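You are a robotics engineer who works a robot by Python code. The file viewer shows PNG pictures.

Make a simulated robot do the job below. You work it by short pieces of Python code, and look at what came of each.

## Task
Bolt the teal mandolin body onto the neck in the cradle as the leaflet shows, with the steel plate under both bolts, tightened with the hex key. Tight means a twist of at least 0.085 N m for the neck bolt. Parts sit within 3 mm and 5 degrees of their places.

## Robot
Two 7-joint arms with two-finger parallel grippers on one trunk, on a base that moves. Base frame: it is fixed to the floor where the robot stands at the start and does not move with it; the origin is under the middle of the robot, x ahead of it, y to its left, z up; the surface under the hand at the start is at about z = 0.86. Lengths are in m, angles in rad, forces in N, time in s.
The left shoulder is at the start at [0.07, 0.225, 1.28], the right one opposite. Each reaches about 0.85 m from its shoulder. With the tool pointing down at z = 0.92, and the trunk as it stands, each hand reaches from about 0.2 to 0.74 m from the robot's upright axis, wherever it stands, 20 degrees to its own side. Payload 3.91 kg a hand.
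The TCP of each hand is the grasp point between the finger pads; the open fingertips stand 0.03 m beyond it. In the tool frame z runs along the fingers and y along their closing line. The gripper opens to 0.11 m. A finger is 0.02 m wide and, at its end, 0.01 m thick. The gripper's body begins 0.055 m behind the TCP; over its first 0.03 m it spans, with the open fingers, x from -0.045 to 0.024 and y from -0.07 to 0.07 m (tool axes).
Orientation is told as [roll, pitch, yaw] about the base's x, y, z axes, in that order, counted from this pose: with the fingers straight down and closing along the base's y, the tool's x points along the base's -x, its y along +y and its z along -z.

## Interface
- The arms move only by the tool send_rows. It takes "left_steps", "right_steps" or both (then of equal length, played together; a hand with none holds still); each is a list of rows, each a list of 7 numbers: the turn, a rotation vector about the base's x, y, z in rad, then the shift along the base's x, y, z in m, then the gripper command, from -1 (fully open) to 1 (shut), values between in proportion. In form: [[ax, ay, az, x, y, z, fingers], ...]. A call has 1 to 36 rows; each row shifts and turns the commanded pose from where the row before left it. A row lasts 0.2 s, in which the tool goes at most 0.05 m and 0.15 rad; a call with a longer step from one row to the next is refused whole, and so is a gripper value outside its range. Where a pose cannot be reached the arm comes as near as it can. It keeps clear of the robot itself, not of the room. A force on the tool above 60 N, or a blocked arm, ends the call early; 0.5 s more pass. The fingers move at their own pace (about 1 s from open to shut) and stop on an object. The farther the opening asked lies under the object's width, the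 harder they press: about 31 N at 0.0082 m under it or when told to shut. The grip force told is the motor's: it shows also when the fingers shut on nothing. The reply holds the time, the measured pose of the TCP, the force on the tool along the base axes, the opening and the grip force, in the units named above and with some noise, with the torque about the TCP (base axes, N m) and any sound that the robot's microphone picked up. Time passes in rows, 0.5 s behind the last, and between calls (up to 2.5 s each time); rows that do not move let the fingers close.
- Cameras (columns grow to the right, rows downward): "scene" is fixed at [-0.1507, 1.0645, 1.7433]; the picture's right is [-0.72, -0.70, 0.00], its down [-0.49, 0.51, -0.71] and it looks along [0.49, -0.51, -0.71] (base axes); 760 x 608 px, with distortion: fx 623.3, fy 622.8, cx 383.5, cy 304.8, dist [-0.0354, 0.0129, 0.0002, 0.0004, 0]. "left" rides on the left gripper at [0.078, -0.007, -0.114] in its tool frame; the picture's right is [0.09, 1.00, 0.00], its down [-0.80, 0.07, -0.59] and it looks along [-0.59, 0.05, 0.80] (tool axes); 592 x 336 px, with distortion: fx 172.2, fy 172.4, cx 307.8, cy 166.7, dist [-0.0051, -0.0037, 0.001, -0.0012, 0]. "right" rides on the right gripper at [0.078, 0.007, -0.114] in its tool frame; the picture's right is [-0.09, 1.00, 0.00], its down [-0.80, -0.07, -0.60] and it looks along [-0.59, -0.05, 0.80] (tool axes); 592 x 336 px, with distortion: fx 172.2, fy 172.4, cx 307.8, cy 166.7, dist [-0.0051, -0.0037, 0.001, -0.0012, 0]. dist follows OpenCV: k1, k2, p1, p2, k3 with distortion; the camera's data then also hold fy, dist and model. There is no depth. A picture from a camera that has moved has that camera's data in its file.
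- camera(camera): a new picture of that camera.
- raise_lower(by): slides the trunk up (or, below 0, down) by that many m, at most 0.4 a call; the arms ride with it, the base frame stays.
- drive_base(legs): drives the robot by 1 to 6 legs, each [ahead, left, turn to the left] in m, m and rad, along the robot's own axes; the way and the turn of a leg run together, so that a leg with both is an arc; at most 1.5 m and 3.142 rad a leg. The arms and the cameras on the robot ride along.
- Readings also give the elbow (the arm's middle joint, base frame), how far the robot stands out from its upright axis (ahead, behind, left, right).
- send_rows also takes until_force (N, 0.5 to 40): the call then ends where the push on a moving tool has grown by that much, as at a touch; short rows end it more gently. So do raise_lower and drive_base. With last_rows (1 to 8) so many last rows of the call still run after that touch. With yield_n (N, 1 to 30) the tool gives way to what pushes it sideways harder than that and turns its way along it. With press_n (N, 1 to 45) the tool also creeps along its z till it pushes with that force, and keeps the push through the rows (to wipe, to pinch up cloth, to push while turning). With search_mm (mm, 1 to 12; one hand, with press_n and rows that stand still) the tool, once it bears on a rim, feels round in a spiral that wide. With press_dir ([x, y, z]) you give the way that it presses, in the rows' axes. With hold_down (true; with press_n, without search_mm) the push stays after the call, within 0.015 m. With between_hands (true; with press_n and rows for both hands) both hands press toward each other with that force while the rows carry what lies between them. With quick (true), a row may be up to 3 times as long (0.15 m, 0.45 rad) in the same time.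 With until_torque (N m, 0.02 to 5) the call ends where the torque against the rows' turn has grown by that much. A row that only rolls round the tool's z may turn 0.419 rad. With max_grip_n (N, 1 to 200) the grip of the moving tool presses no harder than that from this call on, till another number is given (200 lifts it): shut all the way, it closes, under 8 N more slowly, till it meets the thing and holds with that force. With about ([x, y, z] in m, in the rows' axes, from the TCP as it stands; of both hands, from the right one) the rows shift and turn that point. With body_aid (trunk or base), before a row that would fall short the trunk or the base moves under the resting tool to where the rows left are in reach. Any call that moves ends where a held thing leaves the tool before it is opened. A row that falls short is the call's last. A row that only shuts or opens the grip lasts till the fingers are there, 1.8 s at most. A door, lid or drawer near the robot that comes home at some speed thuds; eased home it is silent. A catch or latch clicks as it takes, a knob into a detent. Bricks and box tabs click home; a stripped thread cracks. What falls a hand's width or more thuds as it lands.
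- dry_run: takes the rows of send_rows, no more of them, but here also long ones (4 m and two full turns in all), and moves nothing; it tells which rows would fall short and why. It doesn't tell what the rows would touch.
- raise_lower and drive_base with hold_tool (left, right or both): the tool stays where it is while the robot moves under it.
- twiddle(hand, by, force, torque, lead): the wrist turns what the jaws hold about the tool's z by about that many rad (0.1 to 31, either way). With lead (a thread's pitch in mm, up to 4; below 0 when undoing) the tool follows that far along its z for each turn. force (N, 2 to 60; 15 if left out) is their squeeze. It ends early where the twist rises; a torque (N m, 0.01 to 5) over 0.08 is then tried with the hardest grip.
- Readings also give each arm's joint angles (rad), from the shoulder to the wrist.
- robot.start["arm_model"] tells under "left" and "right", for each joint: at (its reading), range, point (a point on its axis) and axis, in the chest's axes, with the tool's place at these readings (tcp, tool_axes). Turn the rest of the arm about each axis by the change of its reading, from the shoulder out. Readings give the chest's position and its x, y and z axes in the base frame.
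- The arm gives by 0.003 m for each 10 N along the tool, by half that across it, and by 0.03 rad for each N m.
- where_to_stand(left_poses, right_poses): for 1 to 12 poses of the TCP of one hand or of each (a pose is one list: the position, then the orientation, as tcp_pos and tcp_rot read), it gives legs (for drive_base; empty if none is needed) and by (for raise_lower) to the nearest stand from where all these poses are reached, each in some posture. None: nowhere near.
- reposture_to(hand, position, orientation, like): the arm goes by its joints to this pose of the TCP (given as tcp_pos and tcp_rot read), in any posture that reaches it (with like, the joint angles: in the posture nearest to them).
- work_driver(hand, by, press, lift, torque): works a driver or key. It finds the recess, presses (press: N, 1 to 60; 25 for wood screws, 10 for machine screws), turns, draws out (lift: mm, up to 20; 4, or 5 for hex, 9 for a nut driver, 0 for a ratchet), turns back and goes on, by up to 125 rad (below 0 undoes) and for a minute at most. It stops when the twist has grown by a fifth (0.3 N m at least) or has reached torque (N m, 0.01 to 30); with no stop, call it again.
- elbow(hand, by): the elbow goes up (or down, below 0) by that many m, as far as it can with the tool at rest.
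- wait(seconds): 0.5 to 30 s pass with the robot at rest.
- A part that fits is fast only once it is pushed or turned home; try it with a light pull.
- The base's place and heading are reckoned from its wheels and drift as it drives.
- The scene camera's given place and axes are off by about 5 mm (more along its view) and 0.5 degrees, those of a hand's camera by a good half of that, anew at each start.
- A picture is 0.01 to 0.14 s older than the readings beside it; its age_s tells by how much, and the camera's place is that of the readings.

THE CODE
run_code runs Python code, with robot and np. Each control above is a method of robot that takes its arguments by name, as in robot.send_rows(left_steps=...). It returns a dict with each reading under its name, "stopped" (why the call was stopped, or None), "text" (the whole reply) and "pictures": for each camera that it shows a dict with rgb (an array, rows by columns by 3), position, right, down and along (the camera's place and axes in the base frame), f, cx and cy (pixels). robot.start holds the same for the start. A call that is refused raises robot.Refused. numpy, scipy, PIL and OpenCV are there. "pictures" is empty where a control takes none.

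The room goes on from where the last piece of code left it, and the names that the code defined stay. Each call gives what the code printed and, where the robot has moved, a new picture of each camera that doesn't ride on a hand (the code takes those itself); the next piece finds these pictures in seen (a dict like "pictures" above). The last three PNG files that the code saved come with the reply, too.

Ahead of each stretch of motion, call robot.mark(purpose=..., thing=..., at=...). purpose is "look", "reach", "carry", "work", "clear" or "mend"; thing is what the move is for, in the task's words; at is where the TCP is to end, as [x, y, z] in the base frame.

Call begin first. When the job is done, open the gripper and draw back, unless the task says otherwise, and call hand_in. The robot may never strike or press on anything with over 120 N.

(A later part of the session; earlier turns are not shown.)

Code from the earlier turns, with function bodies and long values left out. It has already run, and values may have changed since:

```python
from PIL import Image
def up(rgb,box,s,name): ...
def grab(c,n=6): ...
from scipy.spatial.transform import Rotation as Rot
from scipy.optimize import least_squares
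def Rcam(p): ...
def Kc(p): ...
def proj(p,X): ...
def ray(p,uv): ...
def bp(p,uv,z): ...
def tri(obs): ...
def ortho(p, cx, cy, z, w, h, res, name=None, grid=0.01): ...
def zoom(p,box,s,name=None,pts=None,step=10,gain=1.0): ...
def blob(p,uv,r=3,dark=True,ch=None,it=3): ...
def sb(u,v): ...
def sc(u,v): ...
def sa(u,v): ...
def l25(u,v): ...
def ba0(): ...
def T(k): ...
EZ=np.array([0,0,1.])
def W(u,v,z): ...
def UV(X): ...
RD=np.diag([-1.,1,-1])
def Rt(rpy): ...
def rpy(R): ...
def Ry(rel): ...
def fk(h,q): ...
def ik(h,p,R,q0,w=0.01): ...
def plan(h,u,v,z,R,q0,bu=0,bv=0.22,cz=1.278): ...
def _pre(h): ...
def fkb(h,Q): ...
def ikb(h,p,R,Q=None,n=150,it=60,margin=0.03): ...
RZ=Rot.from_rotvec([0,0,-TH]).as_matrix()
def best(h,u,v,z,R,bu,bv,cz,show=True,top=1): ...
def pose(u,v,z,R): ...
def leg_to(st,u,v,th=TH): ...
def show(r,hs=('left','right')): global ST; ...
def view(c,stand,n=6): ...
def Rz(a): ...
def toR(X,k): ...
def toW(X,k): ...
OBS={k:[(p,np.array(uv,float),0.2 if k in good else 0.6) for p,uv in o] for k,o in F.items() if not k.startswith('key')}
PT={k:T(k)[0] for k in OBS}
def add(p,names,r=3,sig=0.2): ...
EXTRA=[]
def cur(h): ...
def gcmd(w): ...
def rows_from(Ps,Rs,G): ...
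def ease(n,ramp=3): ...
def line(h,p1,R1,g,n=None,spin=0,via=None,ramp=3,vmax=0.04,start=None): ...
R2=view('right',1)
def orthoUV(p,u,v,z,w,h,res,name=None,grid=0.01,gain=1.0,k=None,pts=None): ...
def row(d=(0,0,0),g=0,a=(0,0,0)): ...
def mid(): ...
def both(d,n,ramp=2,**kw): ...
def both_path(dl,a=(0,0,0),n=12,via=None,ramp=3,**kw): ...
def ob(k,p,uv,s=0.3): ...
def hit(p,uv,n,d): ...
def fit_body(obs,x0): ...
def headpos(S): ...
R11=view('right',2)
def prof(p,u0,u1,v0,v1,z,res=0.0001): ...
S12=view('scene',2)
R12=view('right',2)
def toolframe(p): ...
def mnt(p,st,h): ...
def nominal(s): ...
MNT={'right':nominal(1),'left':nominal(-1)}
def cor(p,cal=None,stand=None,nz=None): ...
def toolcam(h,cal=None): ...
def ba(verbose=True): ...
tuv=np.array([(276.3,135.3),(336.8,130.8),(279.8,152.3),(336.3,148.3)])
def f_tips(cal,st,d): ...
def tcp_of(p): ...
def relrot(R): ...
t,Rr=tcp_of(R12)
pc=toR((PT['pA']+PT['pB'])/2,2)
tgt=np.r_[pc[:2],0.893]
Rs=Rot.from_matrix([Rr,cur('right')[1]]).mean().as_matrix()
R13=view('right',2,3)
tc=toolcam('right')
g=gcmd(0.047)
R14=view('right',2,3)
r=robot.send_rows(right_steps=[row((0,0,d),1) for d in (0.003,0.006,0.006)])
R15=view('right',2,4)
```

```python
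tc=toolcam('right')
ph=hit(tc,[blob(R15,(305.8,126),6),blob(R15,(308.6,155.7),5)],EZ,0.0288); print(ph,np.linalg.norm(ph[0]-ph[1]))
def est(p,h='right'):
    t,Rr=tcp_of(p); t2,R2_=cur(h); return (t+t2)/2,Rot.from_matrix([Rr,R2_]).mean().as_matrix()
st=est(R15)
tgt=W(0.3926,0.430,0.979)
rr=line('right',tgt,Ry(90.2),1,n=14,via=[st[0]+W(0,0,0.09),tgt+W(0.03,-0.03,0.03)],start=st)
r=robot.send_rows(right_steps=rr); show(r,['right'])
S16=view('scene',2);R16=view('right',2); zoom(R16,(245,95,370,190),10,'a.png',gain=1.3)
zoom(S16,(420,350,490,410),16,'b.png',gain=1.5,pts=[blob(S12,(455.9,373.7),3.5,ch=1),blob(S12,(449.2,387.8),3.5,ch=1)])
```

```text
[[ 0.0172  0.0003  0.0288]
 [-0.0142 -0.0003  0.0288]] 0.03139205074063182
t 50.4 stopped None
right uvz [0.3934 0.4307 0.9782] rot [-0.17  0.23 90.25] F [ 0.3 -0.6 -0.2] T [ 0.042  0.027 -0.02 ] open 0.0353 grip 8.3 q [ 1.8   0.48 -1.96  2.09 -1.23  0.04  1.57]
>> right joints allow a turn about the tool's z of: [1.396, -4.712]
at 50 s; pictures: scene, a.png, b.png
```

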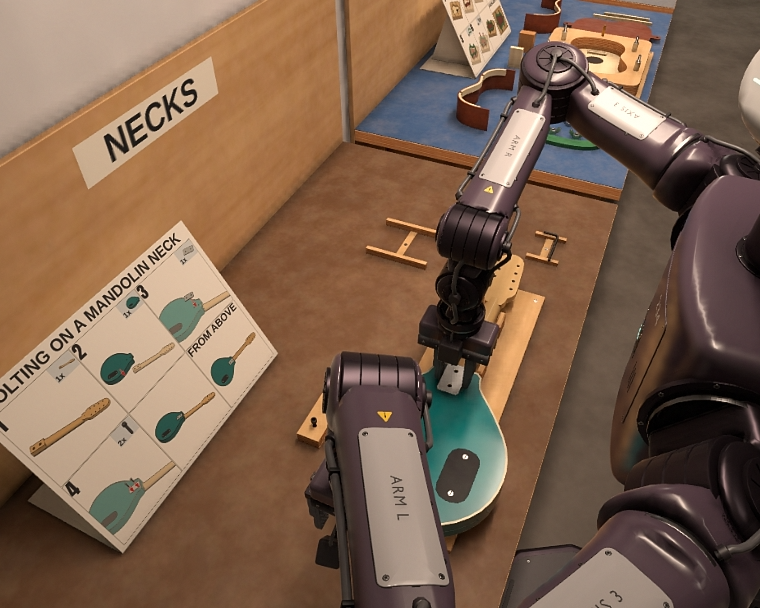

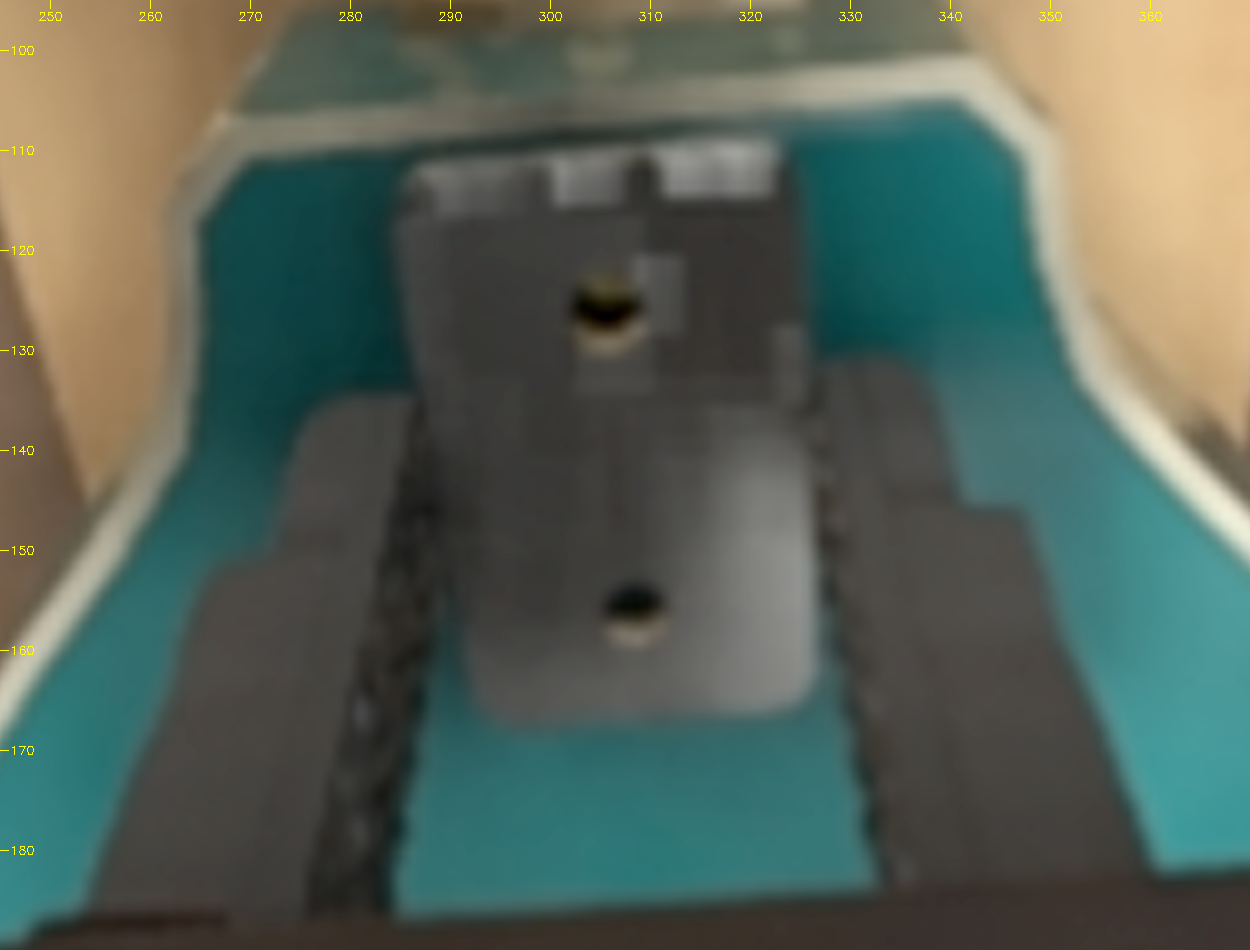

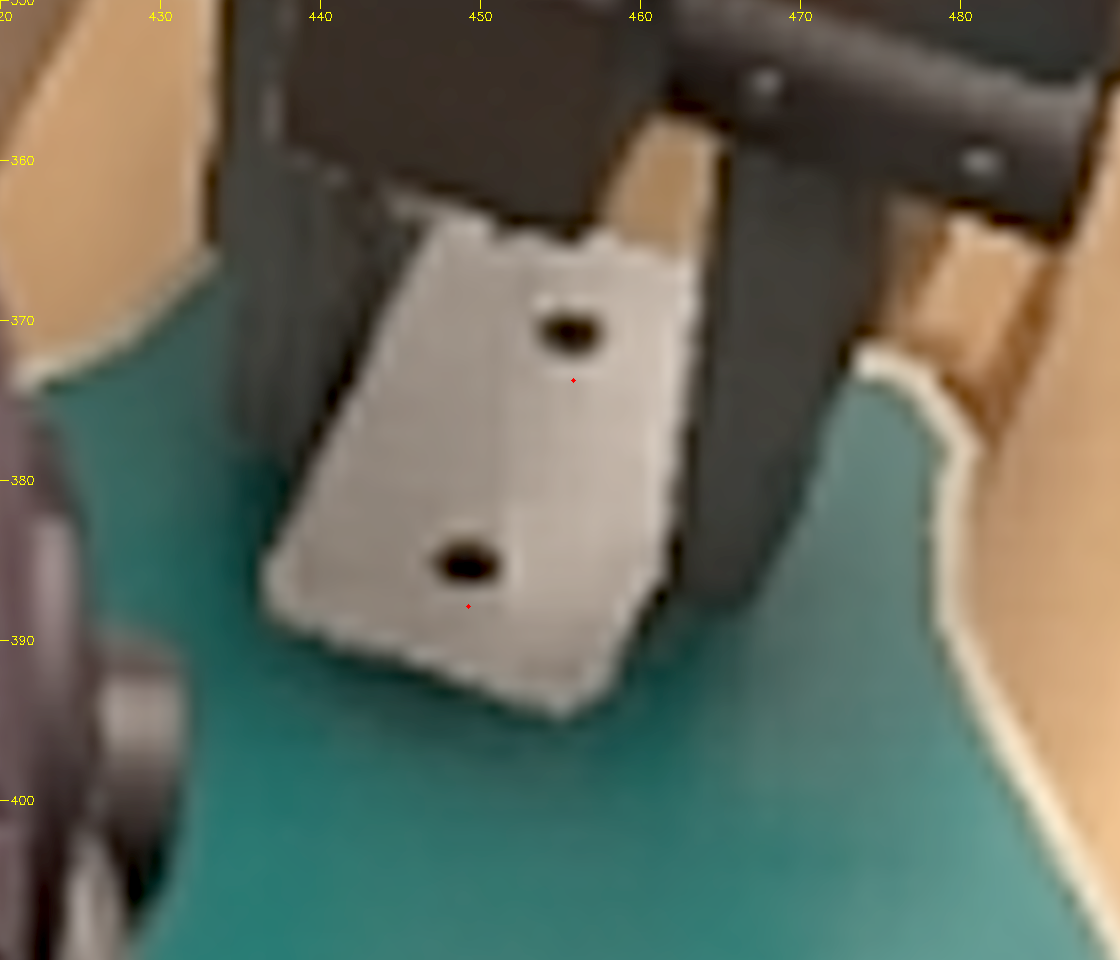

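```python
from scipy.ndimage import map_coordinates, gaussian_filter
def samp(img,uv): return map_coordinates(img,[uv[...,1],uv[...,0]],order=3,mode='nearest')
def edge_along(img,cam,Xs,Ns,half=0.002,sign=1):
    t=np.linspace(-half,half,41); out=[]
    for X,N in zip(Xs,Ns):
        v=samp(img,proj(cam,X+t[:,None]*N)); g=sign*np.gradient(v); i=np.argmax(g)
        if i<3 or i>37: out.append(np.nan); continue
        w_=np.clip(g-0.6*g[i],0,None); lo=hi=i
        while lo>0 and w_[lo-1]>0: lo-=1
        while hi<40 and w_[hi+1]>0: hi+=1
        out.append((w_[lo:hi+1]*t[lo:hi+1]).sum()/w_[lo:hi+1].sum())
    return np.array(out)
# template of the binding's inner edge (a: across, b: along from hole 1)
poly=np.array([(0.0585,0.0320),(0.0435,0.0145),(0.0400,0.0040),(0.0380,-0.0065),(0.0315,-0.0125),(-0.0315,-0.0125),(-0.0380,-0.0065),(-0.0400,0.0040),(-0.0435,0.0145),(-0.0585,0.0320)])
TP=[];TN=[]
for a,b in zip(poly[:-1],poly[1:]):
    Lh=np.linalg.norm(b-a); d=(b-a)/Lh; n_=np.array([-d[1],d[0]])
    for s_ in np.arange(0.002,Lh-0.0015,0.0015): TP.append(a+d*s_); TN.append(n_)
TP=np.array(TP);TN=np.array(TN); print(TN[len(TN)//2],len(TP))
c=cor(R2); zt=PT['bh1'][2]; h1=bp(c,[o[1] for o in OBS['bh1'] if o[0] is R2][0],zt); h2=bp(c,[o[1] for o in OBS['bh2'] if o[0] is R2][0],zt); print(np.linalg.norm(h2-h1))
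eb=(h2-h1)/np.linalg.norm(h2-h1); ea=np.cross(eb,EZ)
def red(p): return p['rgb'][:,:,0].astype(float)
off=edge_along(red(R2),c,h1+TP@[ea,eb],TN@[ea,eb]); print(np.round(off*1000,1))
ok=np.isfinite(off); TP=(TP+TN*off[:,None])[ok]; TN=TN[ok]
def fit_stub(p,x0,mask=None,fixz=None,tilt=None):
    # in the tool frame: hole 1 at x[:3], body axis = -tool x turned by x[3]
    tc=toolcam(p['cam']); x=np.array(x0,float)
    nrm=np.array([0,0,-1.]) if tilt is None else tilt
    def fr(x):
        eb=Rz(x[3])@[-1.,0,0]; eb=eb-nrm*(eb@nrm); ea=np.cross(eb,nrm); return ea,eb
    m=np.ones(len(TP),bool) if mask is None else mask
    for it in range(3):
        ea,eb=fr(x); Xs=x[:3]+TP[m]@[ea,eb]; Ns=TN[m]@[ea,eb]; o=edge_along(red(p),tc,Xs,Ns); k=np.isfinite(o)
        uv=proj(tc,(Xs+Ns*o[:,None])[k])
        def f(y):
            ea,eb=fr(y); Q=hit(tc,uv,nrm,y[:3]@nrm)-y[:3]; r_=((np.c_[Q@ea,Q@eb]-TP[m][k])*TN[m][k]).sum(1)/0.0002
            return np.r_[r_,0 if fixz is None else (y[2]-fixz)/0.00005]
        s=least_squares(f,x,x_scale=0.001,loss='soft_l1'); x=s.x
    ea,eb=fr(x); print('n',k.sum(),'rms mm %.2f'%(0.2*np.sqrt(np.mean(s.fun**2))),'yaw %.2f'%np.degrees(x[3]))
    return x,np.array([x[:3],x[:3]+0.032*eb])
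x,Hh=fit_stub(R16,[0.0175,0,0.038,0],mask=~((TP[:,1]<-0.01)&(np.abs(TP[:,0])<0.02)))
print('body holes (tool)',Hh)
tc=toolcam('right')
x2,H2=fit_stub(R11,[-0.0085,0,-0.006,0],mask=TP[:,1]<0.006); print('check R11',H2[0],hit(tc,[(307.8,171.0)],EZ,x2[2]))
# plate outline in the hand
def plate_fit(p,z=0.0285):
    g=p['rgb'].astype(float); g=g[:,:,0]-0.7*g[:,:,1]
    xs=np.r_[np.linspace(0.014,0.025,6),np.linspace(-0.023,-0.016,5)]; res=[]
    for s_ in (1,-1):
        o=edge_along(g,tc,[(a,s_*0.018,z) for a in xs],[np.array([0,s_,0.])]*len(xs),sign=-1); res.append(s_*(0.018+o))
    print('edges y',np.round(np.array(res)*1000,1)); cy=np.mean(res,0); print('centre line',np.round(cy*1000,2))
    ys=np.linspace(-0.011,0.011,7)
    for xe,s_ in ((0.0305,1),(-0.0285,-1)):
        o=edge_along(g,tc,[(xe,a,z) for a in ys],[np.array([s_,0,0.])]*7,sign=-1); print('end x',np.round((xe+s_*o)*1000,1))
plate_fit(R16)
```

```text
[-0. -1.] 98
0.03178327030565354
[-0.7 -0.8 -0.9 -0.8 -0.8 -0.8 -0.9 -0.8 -0.8 -0.7 -0.7 -0.7 -0.7 -0.4 -0.4 -0.3 -0.2 -0.2 -0.2 -0.3 -0.7 -0.6 -0.6 -0.7 -0.7 -0.2 -0.1 -0.1 -0.  -0.1 -0.2
 -0.3 -0.4 -0.3 -0.2 -0.   0.1  0.1 -0.  -0.1 -0.3 -0.4 -0.3 -0.2 -0.   0.1  0.2  0.  -0.1 -0.2 -0.3 -0.3 -0.2  0.1  0.2  0.2  0.1 -0.  -0.1 -0.2 -0.2 -0.1
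  0.1  0.3  0.3  0.2  0.1 -0.1 -0.2 -0.2 -0.1 -0.2 -0.2 -0.6 -0.7 -0.7 -0.7 -0.6 -0.4 -0.4 -0.4 -0.4 -0.3 -0.3 -0.6 -0.9 -1.  -1.  -0.9 -0.9 -0.8 -0.8 -0.8
 -0.8 -0.7 -0.6 -0.6 -0.6]
n 72 rms mm 0.18 yaw 0.03
body holes (tool) [[ 0.0179  0.0008  0.0372]
 [-0.0141  0.0008  0.0372]]
n 59 rms mm 0.18 yaw -0.05
check R11 [-0.008   0.0002 -0.0043] [[-0.0078  0.     -0.0043]]
edges y [[ 18.1  18.3  18.1  18.1  18.   18.   17.7  17.7  17.6  17.7  17.8]
 [-17.6 -17.9 -17.7 -17.8 -17.8 -17.5 -17.4 -17.5 -17.5 -17.4 -17.2]]
centre line [0.25 0.2  0.23 0.17 0.1  0.21 0.18 0.08 0.04 0.14 0.26]
end x [31.3 31.3 31.3 31.4 31.3 31.1 31.1]
end x [-28.3 -28.5 -28.3 -28.4 -28.5 -28.3 -28.3]
at 50 s; pictures: none, as the robot has not moved
```

```python
rr=[row((-0.0006,-0.0004,-0.003),1),row((0,0,-0.002),1)]+[row((0,0,-0.001),1)]*6
r=robot.send_rows(right_steps=rr,until_force=2.5); show(r,['right'])
S17=view('scene',2);R17=view('right',2); zoom(R17,(245,95,370,190),10,'a.png',gain=1.3)
zoom(S17,(420,350,490,410),16,'b.png',gain=1.5,pts=[blob(S12,(455.9,373.7),3.5,ch=1),blob(S12,(449.2,387.8),3.5,ch=1)])
mk=~((TP[:,1]<-0.01)&(np.abs(TP[:,0])<0.02))
x,Hh=fit_stub(R17,[0.0175,0,0.031,0],mask=mk); print(Hh); plate_fit(R17)
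```

```text
t 52.3 stopped stopped in row 7 (right hand): the force on the tool changed by as much as was asked; the commanded pose now lies on the row's line, as far along as the tool got
right uvz [0.3928 0.4308 0.9713] rot [-0.06  0.11 90.25] F [-0.6  0.2  0.1] T [-0.006  0.013  0.01 ] open 0.0353 grip 8.2 q [ 1.78  0.48 -1.97  2.08 -1.22  0.02  1.57]
>> right joints allow a turn about the tool's z of: [1.396, -4.712]
>> stopped in row 7 (right hand): the force on the tool changed by as much as was asked; the commanded pose now lies on the row's line, as far along as the tool got
n 72 rms mm 0.15 yaw 0.03
[[ 0.0173  0.0008  0.0312]
 [-0.0147  0.0008  0.0312]]
edges y [[ 18.   18.1  18.1  18.   18.1  17.8  17.7  17.7  17.8  17.7  17.8]
 [-17.5 -17.8 -17.6 -17.6 -17.6 -17.4 -17.5 -17.7 -17.7 -17.4 -17.3]]
centre line [ 0.25  0.16  0.23  0.18  0.21  0.21  0.06 -0.01  0.05  0.14  0.26]
end x [ nan  nan 30.5  nan  nan 32.1  nan]
end x [-28.5 -28.6 -28.5 -28.7 -28.6 -28.5 -28.3]
at 52 s; pictures: scene, a.png, b.png
```

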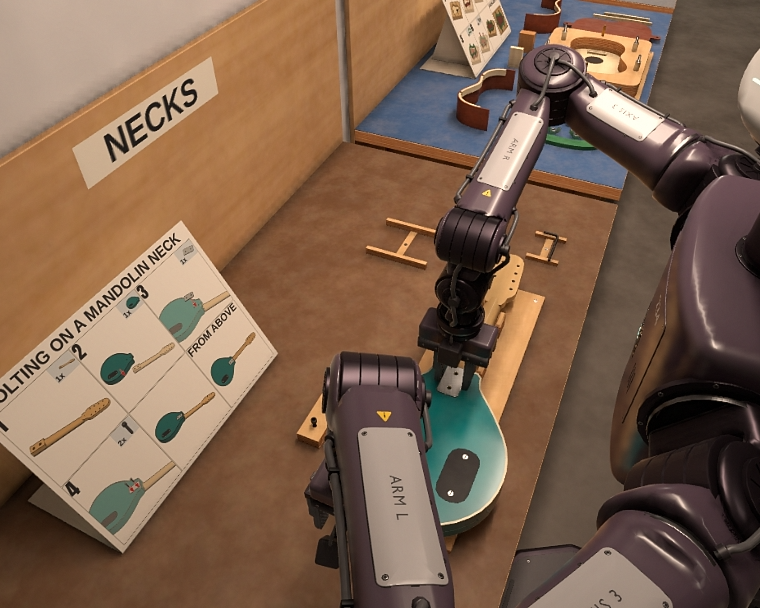

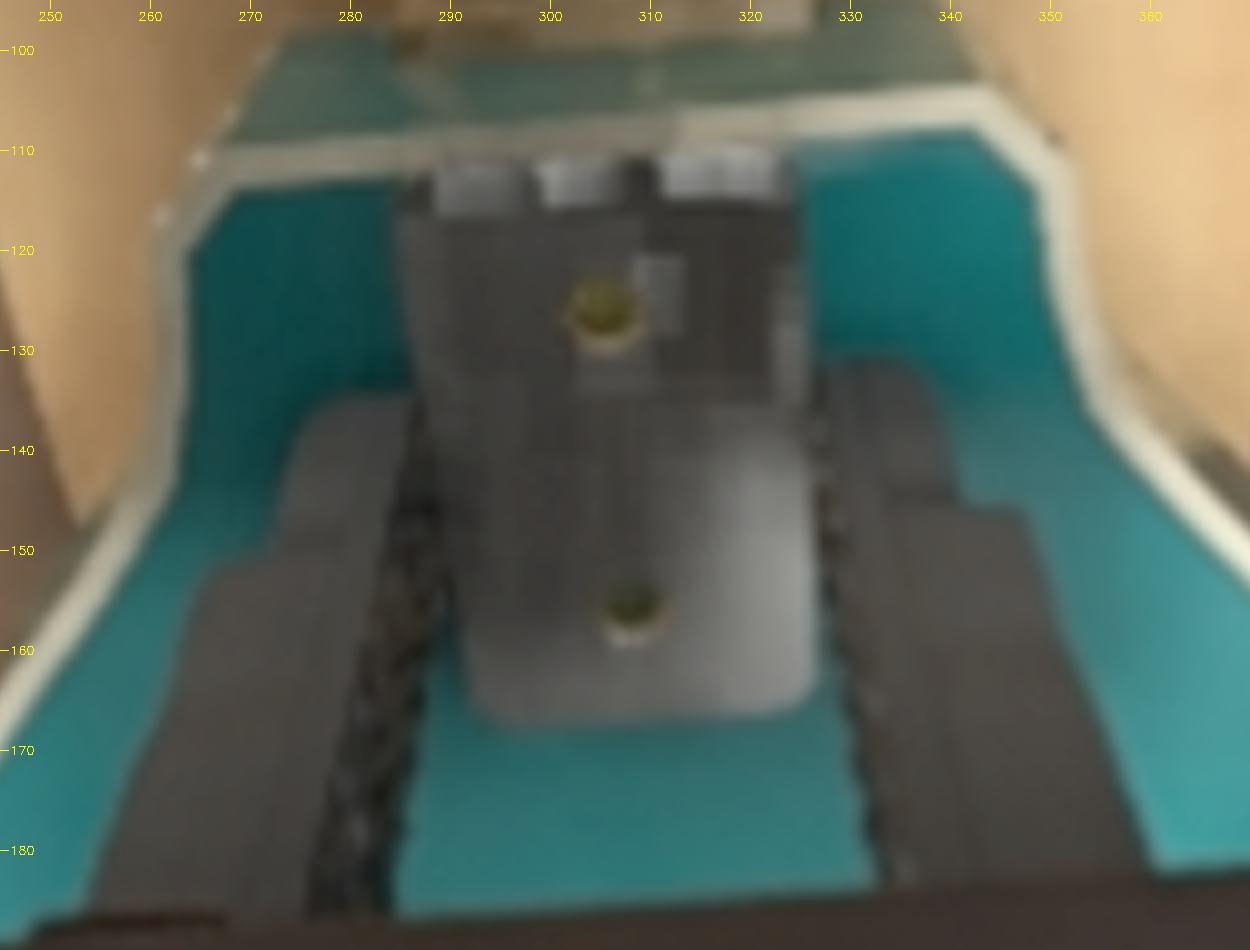

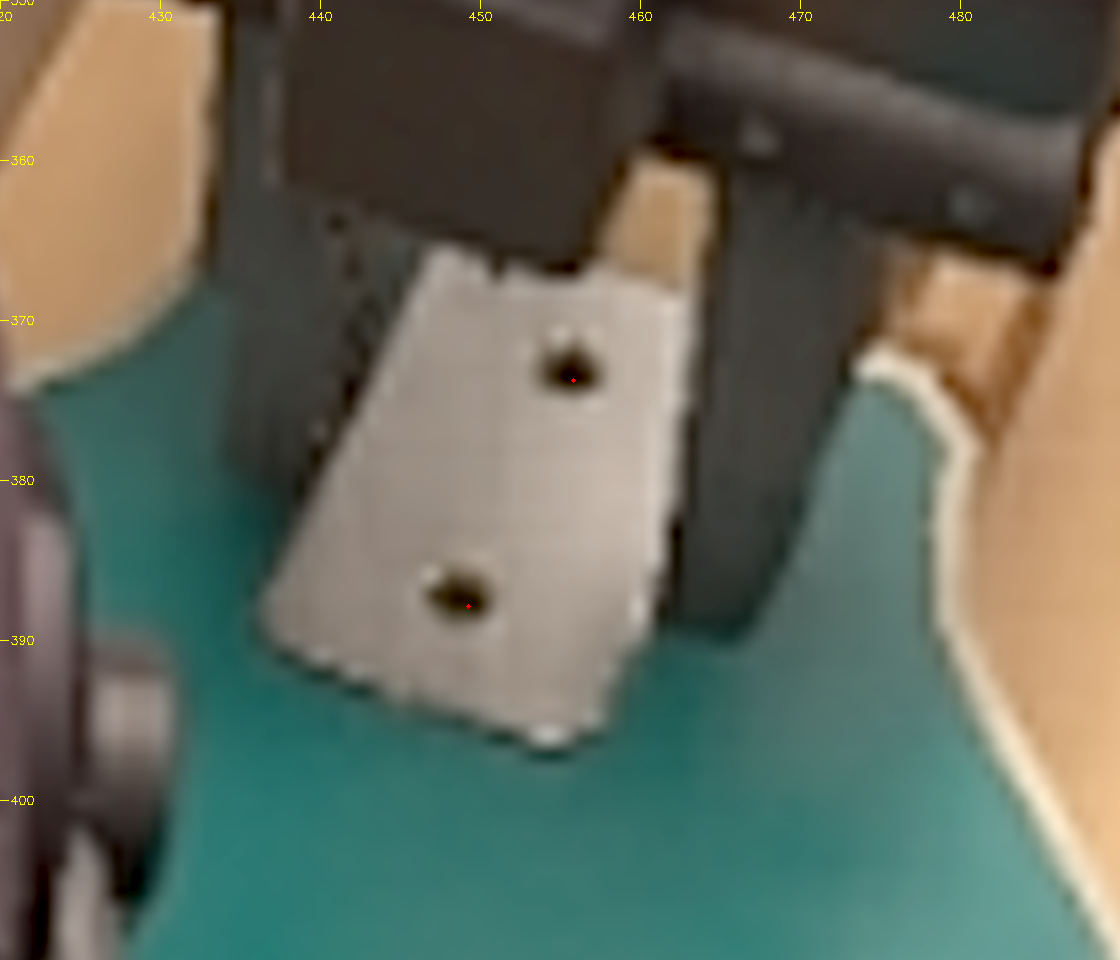

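```python
r=robot.send_rows(right_steps=[row((-0.0007,0,-0.0005),1)]); show(r,['right'])
S18=view('scene',2);R18=view('right',2)
zoom(S18,(420,350,490,410),16,'b.png',gain=1.5,pts=[blob(S12,(455.9,373.7),3.5,ch=1),blob(S12,(449.2,387.8),3.5,ch=1)])
x,Hh=fit_stub(R18,[0.0175,0,0.031,0],mask=mk); print(Hh); plate_fit(R18)
```

```text
t 52.7 stopped None
right uvz [0.3923 0.4301 0.9709] rot [-0.11  0.   90.31] F [-0.  -0.4 -0.2] T [-0.008  0.035  0.   ] open 0.0353 grip 8.9 q [ 1.78  0.48 -1.97  2.08 -1.22  0.02  1.57]
>> right joints allow a turn about the tool's z of: [1.396, -4.712]
n 72 rms mm 0.16 yaw 0.09
[[ 0.0175  0.      0.031 ]
 [-0.0145 -0.      0.031 ]]
edges y [[ 18.1  18.1  18.2  17.8  17.8  17.8  17.6  17.7  17.6  17.7  17.8]
 [-17.7 -17.8 -17.6 -17.5 -17.6 -17.3 -17.5 -17.6 -17.6 -17.5 -17.4]]
centre line [ 0.19  0.18  0.26  0.13  0.08  0.22  0.04  0.05 -0.03  0.09  0.2 ]
end x [ nan  nan  nan 32.   nan 30.6 30.8]
end x [-28.5 -28.7 -28.5 -28.6 -28.6 -28.3 -28.3]
at 53 s; pictures: scene, b.png
```

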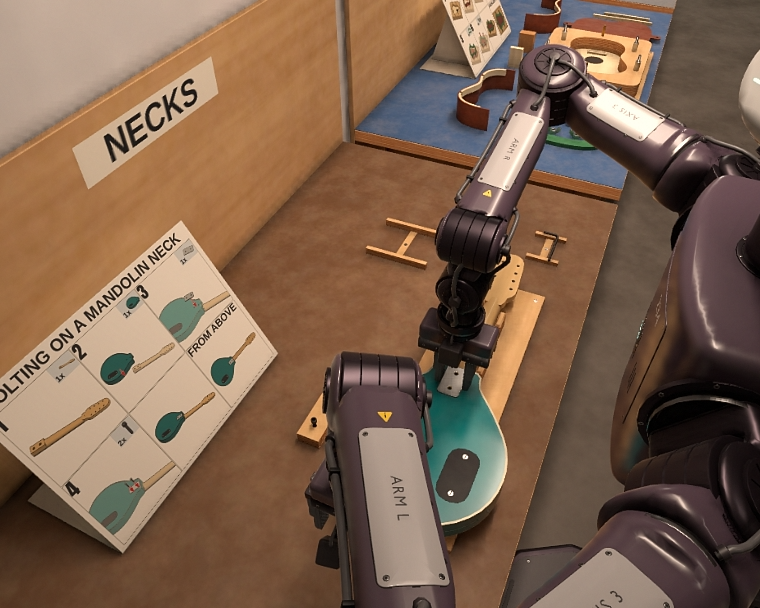

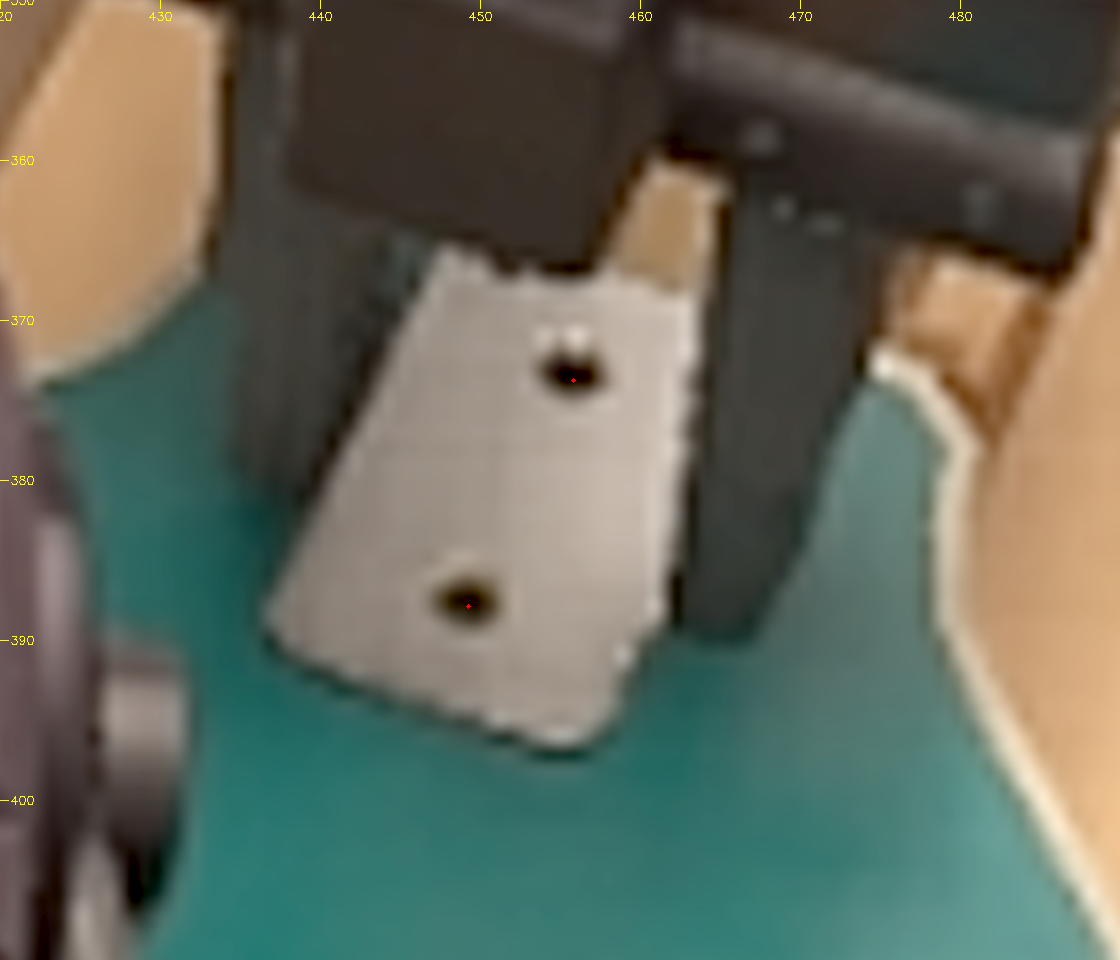

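```python
robot.mark(purpose='clear',thing='steel plate',at=list(W(0.3923,0.430,1.0)))
r=robot.send_rows(right_steps=[row(g=gcmd(0.046))]); show(r,['right'])
S19=view('scene',2);R19=view('right',2)
x,Hh=fit_stub(R19,[0.0175,0,0.031,0],mask=mk); print(Hh); plate_fit(R19)
st=est(R19); b1=toR(PT['b1'],2); tgt=np.r_[b1[:2],0.955]; print(UV(tgt))
robot.mark(purpose='reach',thing='first bolt',at=list(np.r_[b1[:2],0.922]))
rr=line('right',tgt,Ry(90),gcmd(0.046),n=12,via=[st[0]+W(0,0,0.045),tgt+W(-0.03,-0.01,0.055)],start=st)
for q in rr[4:]: q[6]=gcmd(0.024)
r=robot.send_rows(right_steps=rr); show(r,['right'])
S20=view('scene',2);R20=view('right',2); zoom(R20,(255,95,365,190),11,'a.png',gain=1.3); up(R20['rgb'],(0,0,592,336),2.5,'r.png')
zoom(S20,(420,350,490,410),16,'b.png',gain=1.5,pts=[blob(S12,(455.9,373.7),3.5,ch=1),blob(S12,(449.2,387.8),3.5,ch=1)])
```

```text
t 53.4 stopped None
right uvz [0.3925 0.4303 0.9708] rot [ 0.06  0.17 90.42] F [ 1.3 -0.5  1.9] T [-0.001  0.054  0.01 ] open 0.0464 grip 0.1 q [ 1.78  0.48 -1.97  2.08 -1.22  0.02  1.57]
>> right joints allow a turn about the tool's z of: [1.396, -4.712]
n 72 rms mm 0.15 yaw 0.12
[[ 0.0177  0.0001  0.0311]
 [-0.0143  0.      0.0311]]
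edges y [[ 18.3  18.3  18.2  18.1  18.2  18.2  18.1  18.1  18.2  18.1  18.1]
 [-17.6 -17.5 -17.5 -17.4 -17.4 -17.2 -17.3 -17.4 -17.6 -17.7 -17.4]]
centre line [0.33 0.37 0.34 0.36 0.4  0.47 0.43 0.36 0.29 0.24 0.32]
end x [ nan  nan 31.7  nan 30.5 30.9  nan]
end x [-28.3 -28.5 -28.3 -28.3 -28.3 -28.2 -28.3]
[0.5807 0.5131 0.955 ]
t 56.3 stopped None
right uvz [0.5797 0.5153 0.9525] rot [-0.23  0.   89.97] F [ 0.3 -0.  -0.5] T [ 0.015 -0.016 -0.03 ] open 0.0255 grip 0.0 q [ 1.7  -0.02 -2.09  1.09 -1.15  0.35  1.16]
>> right joints allow a turn about the tool's z of: [2.094, -4.538]
at 56 s; pictures: scene, a.png, r.png, b.png
```

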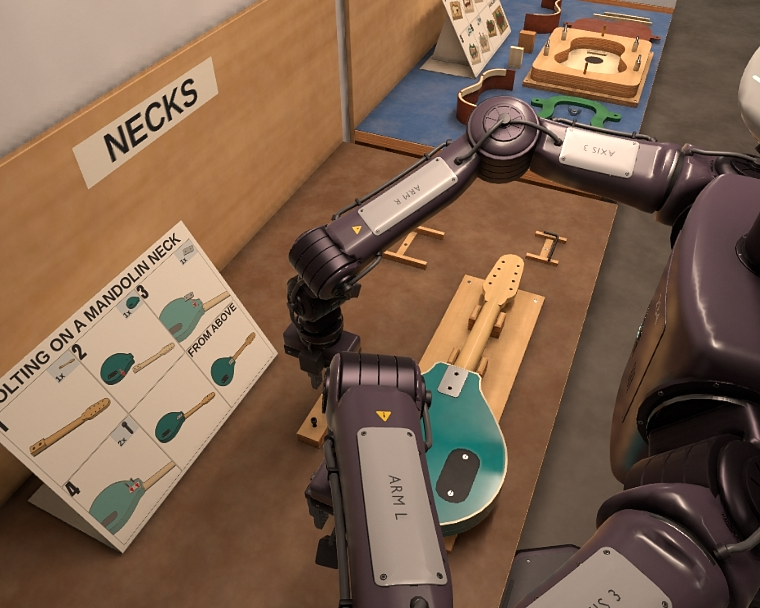

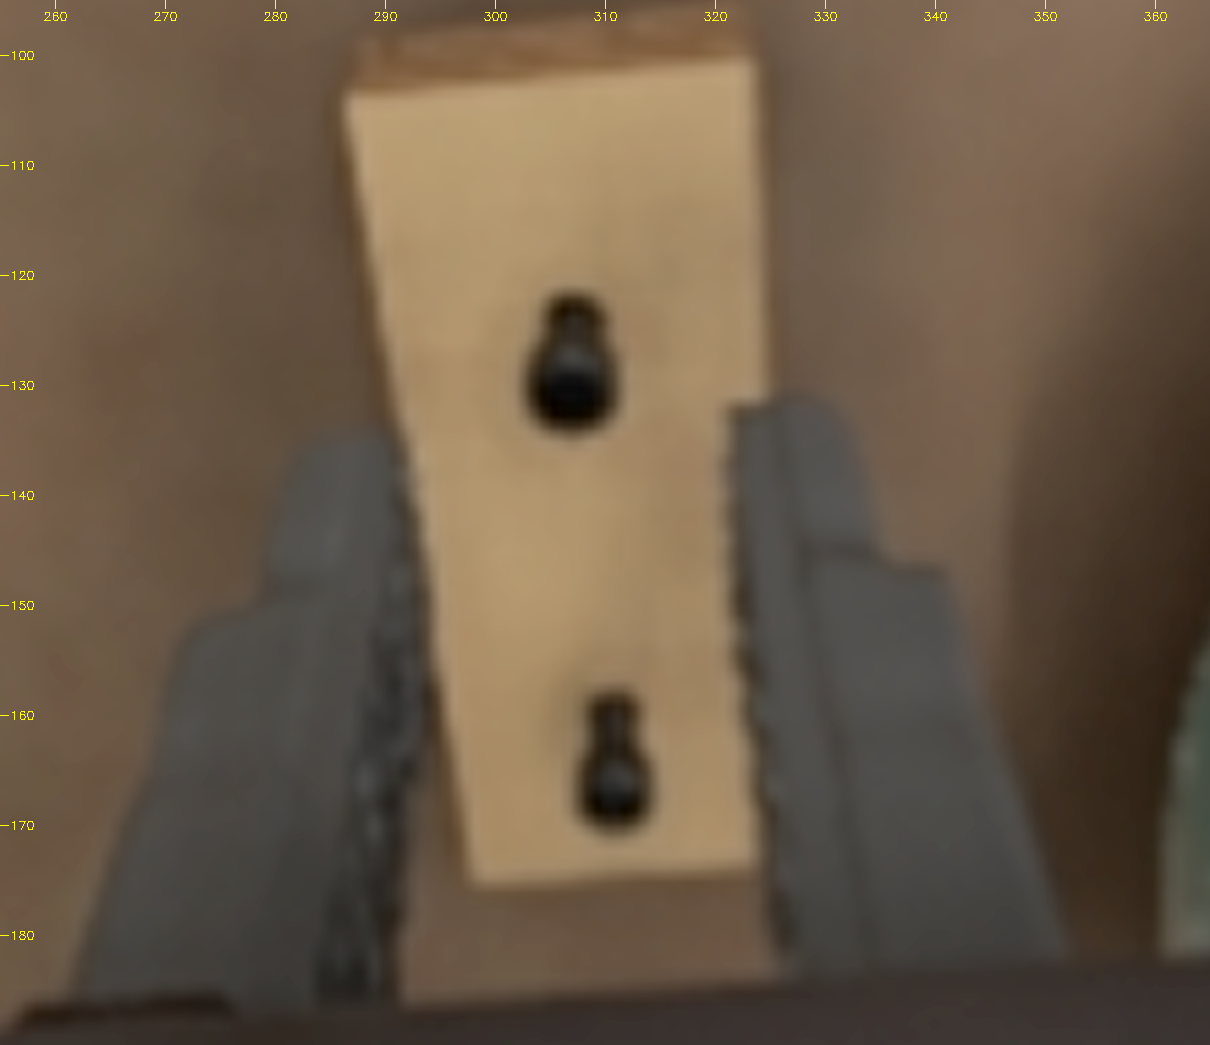

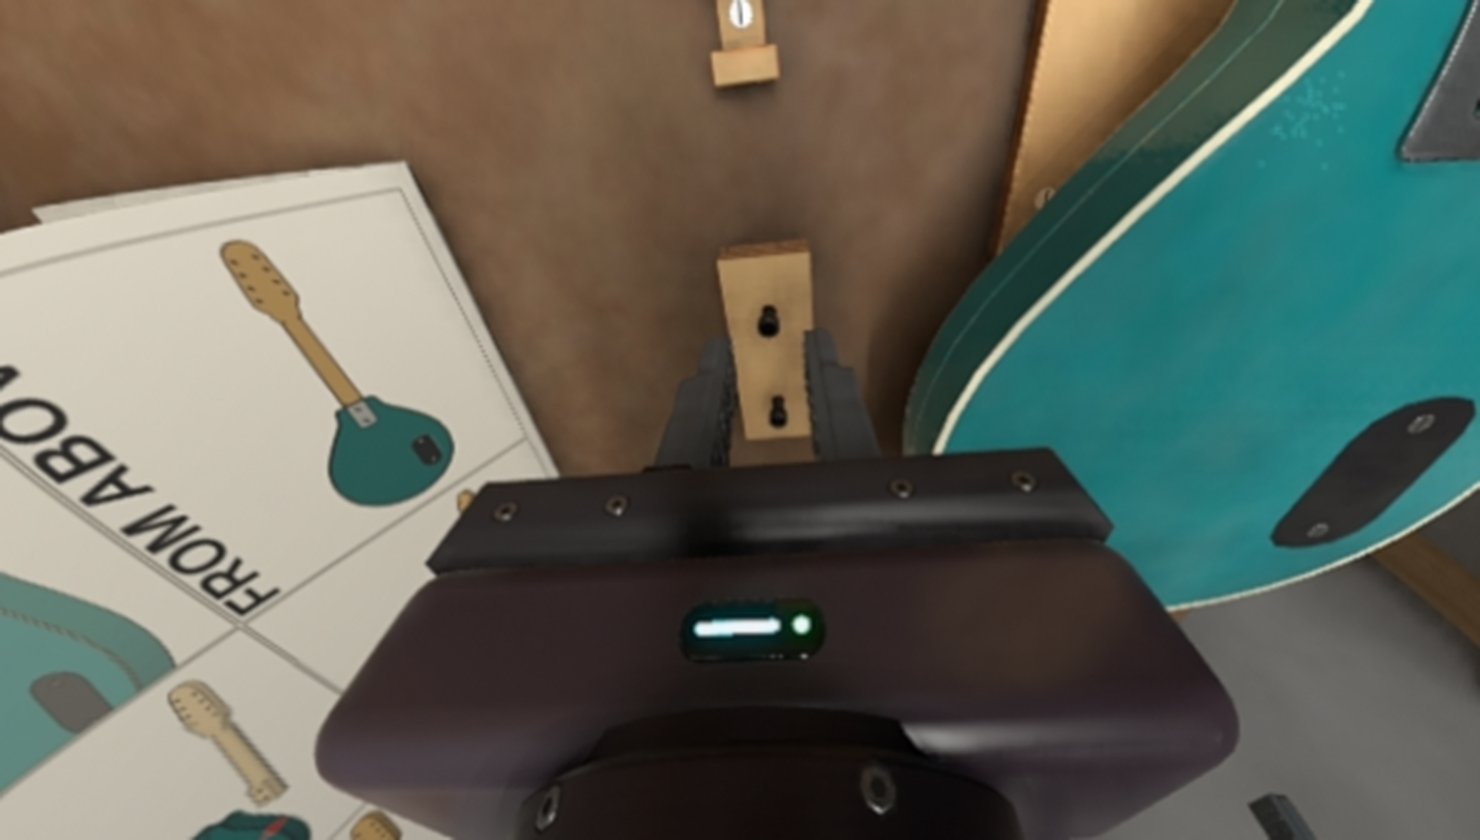

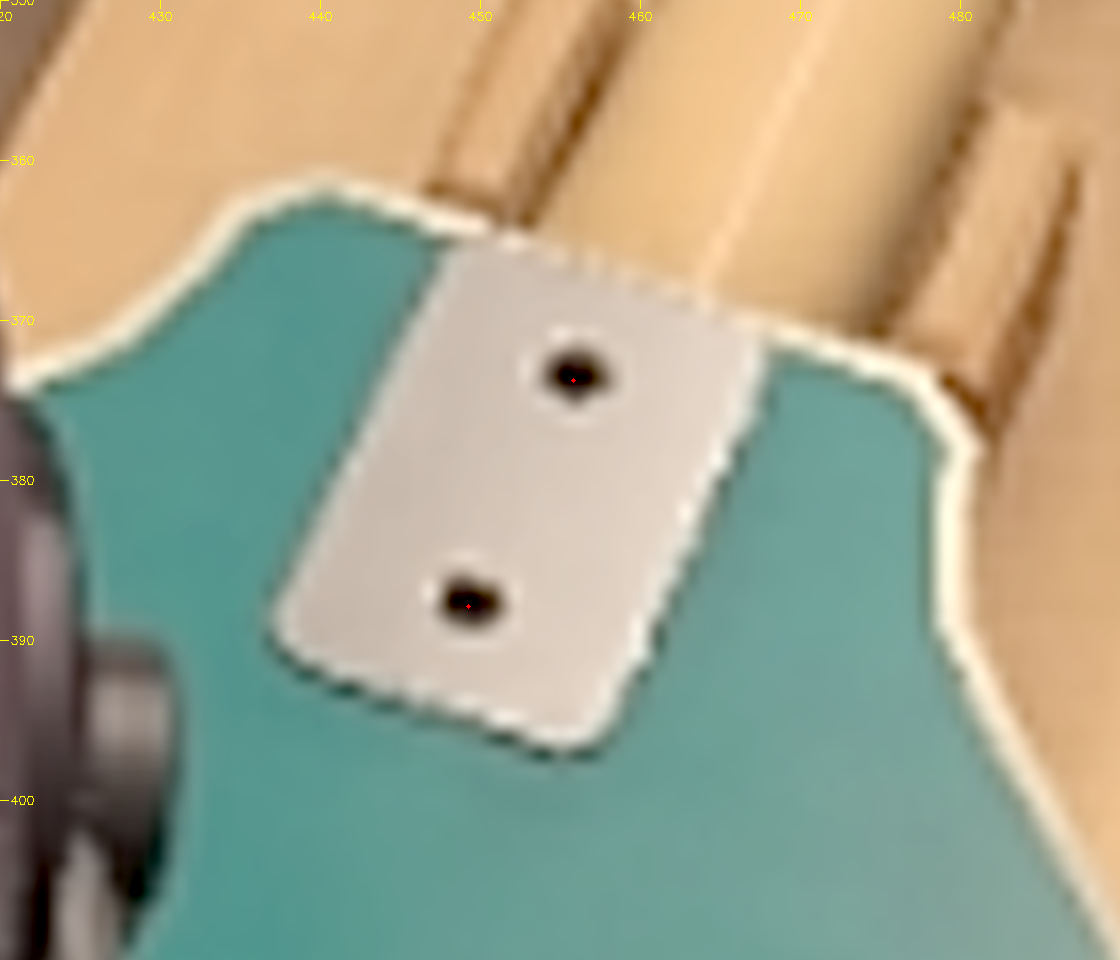

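```python
tc=toolcam('right')
cn=[(286.3,103.4),(323.6,100.3),(323.9,173.2),(297.9,175.6)]
for z in (0.070,0.072,0.074):
    X=hit(tc,cn,EZ,z); print(z,np.linalg.norm(X[0]-X[1]),np.linalg.norm(X[0]-X[3]),X.mean(0), hit(tc,[(307.2,124.1),(310.7,159.9)],EZ,z)[:,:2].ravel())
for z in (0.052,0.054,0.056,0.058):
    X=hit(tc,[(306.9,130.5),(310.9,167.3)],EZ,z); print(z,X[:,:2].ravel(),np.linalg.norm(X[0]-X[1]))
g=R20['rgb'].astype(float)[:,:,0]
for v in (123,124,125,126,127,128,129,130,131,132):
    t=np.linspace(298,316,181); p_=samp(g,np.c_[t,np.full(181,v)]); k=p_<(p_[:15].mean()+p_.min())/2; print(v,round(t[k].mean(),2),round(k.sum()*0.1,1),end=' | ')
d=np.linalg.norm(np.array([0,0,0.056])-tc['position']); print(((np.array([0,0,0.056])-tc['position'])@tc['along'])/172.2*1000,'mm/px')
print(UV(est(R20)[0]))
```

```text
0.07 0.0391865928999305 0.09839178410279485 [-0.0228 -0.0007  0.07  ] [ 0.0015  0.0001 -0.0476  0.0004]
0.072 0.03961027712519836 0.09945559301638858 [-0.0239 -0.0008  0.072 ] [ 0.0006  0.0001 -0.0489  0.0003]
0.074 0.04003396135046621 0.1005194019299823 [-0.025  -0.0009  0.074 ] [-0.0002 -0.     -0.0503  0.0003]
0.052 [ 0.0019 -0.0001 -0.0461  0.0005] 0.048057044838231915
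0.054 [ 0.001  -0.0002 -0.0476  0.0004] 0.04863264661070121
0.056 [ 0.0001 -0.0003 -0.0491  0.0004] 0.04920824838317046
0.058 [-0.0008 -0.0004 -0.0506  0.0003] 0.04978385015563974
123 307.2 5.3 | 124 307.25 6.0 | 125 307.25 6.2 | 126 307.1 6.7 | 127 307.0 7.7 | 128 307.0 8.3 | 129 306.95 8.4 | 130 306.9 8.5 | 131 306.9 8.3 | 132 307.0 7.9 | 1.0686595449485952 mm/px
[0.5796 0.5151 0.9529]
at 56 s; pictures: none, as the robot has not moved
```

```python
s_=np.diff(ease(4,2)); g=gcmd(0.022)
r=robot.send_rows(right_steps=[row((0.0001*k,0,-0.0325*k),g) for k in s_]); show(r,['right'])
R21=view('right',2,3)
r=robot.send_rows(right_steps=[row(g=1)],max_grip_n=18); show(r,['right'])
R22=view('right',2,3)
Image.fromarray(np.hstack([zoom(R21,(280,115,335,175),11,gain=1.6),zoom(R22,(280,115,335,175),11,gain=1.6)])).save('a.png')
```

```text
t 59.0 stopped None
right uvz [0.5798 0.5137 0.9216] rot [-0.23  0.23 90.02] F [ 0.2 -0.2  0.4] T [0.011 0.028 0.04 ] open 0.0235 grip 0.0 q [ 1.66 -0.05 -2.15  1.06 -1.09  0.35  1.17]
>> right joints allow a turn about the tool's z of: [2.094, -4.538]
t 60.2 stopped None
right uvz [0.5809 0.5128 0.9211] rot [ 0.    0.4  90.08] F [-0.6  0.  -0.3] T [ 0.026  0.012 -0.01 ] open 0.009 grip 19.1 q [ 1.66 -0.05 -2.15  1.05 -1.09  0.36  1.17]
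>> right joints allow a turn about the tool's z of: [2.094, -4.538]
at 60 s; pictures: scene, a.png
```

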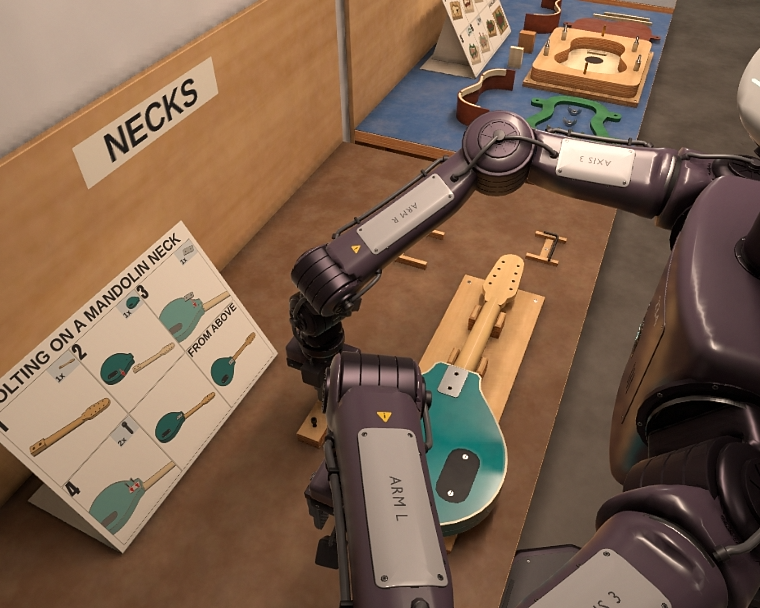

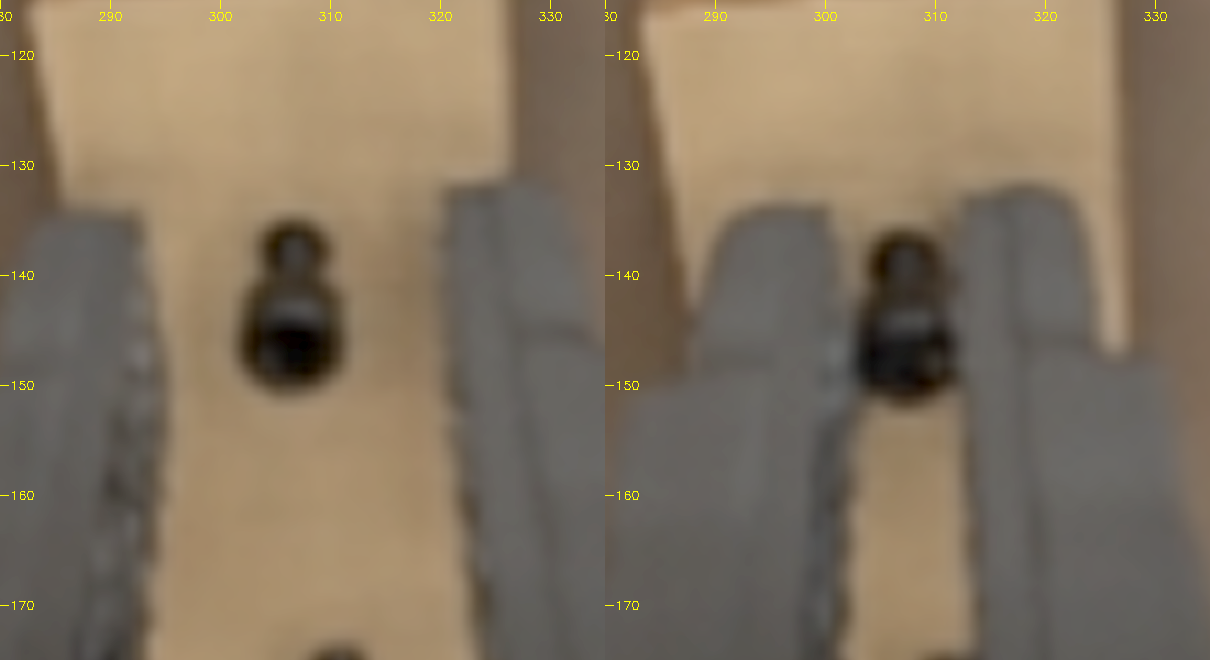

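```python
st=est(R22); tgt=W(0.3924,0.4448,1.016)
robot.mark(purpose='carry',thing='first bolt',at=list(W(0.3924,0.4448,0.98)))
up1=[row((0,0,d),1) for d in (0.004,0.008,0.010,0.012)]
p1=st[0]+W(0,0,0.034)
rr=up1+line('right',tgt,Ry(90),1,n=12,via=[p1+W(0,0,0.075),tgt+W(0.03,0.01,0.02)],start=(p1,st[1]))
r=robot.send_rows(right_steps=rr); show(r,['right'])
S23=view('scene',2);R23=view('right',2); zoom(R23,(255,70,365,170),11,'a.png',gain=1.5)
zoom(S23,(420,335,490,410),14,'b.png',gain=1.5)
```

```text
t 63.6 stopped None
right uvz [0.3937 0.4439 1.0147] rot [-0.06 -0.11 90.14] F [ 0.2 -0.2 -0.3] T [0.022 0.002 0.02 ] open 0.009 grip 19.4 q [ 1.96  0.44 -1.97  2.11 -1.19  0.18  1.64]
>> right joints allow a turn about the tool's z of: [1.396, -4.887]
at 64 s; pictures: scene, a.png, b.png
```

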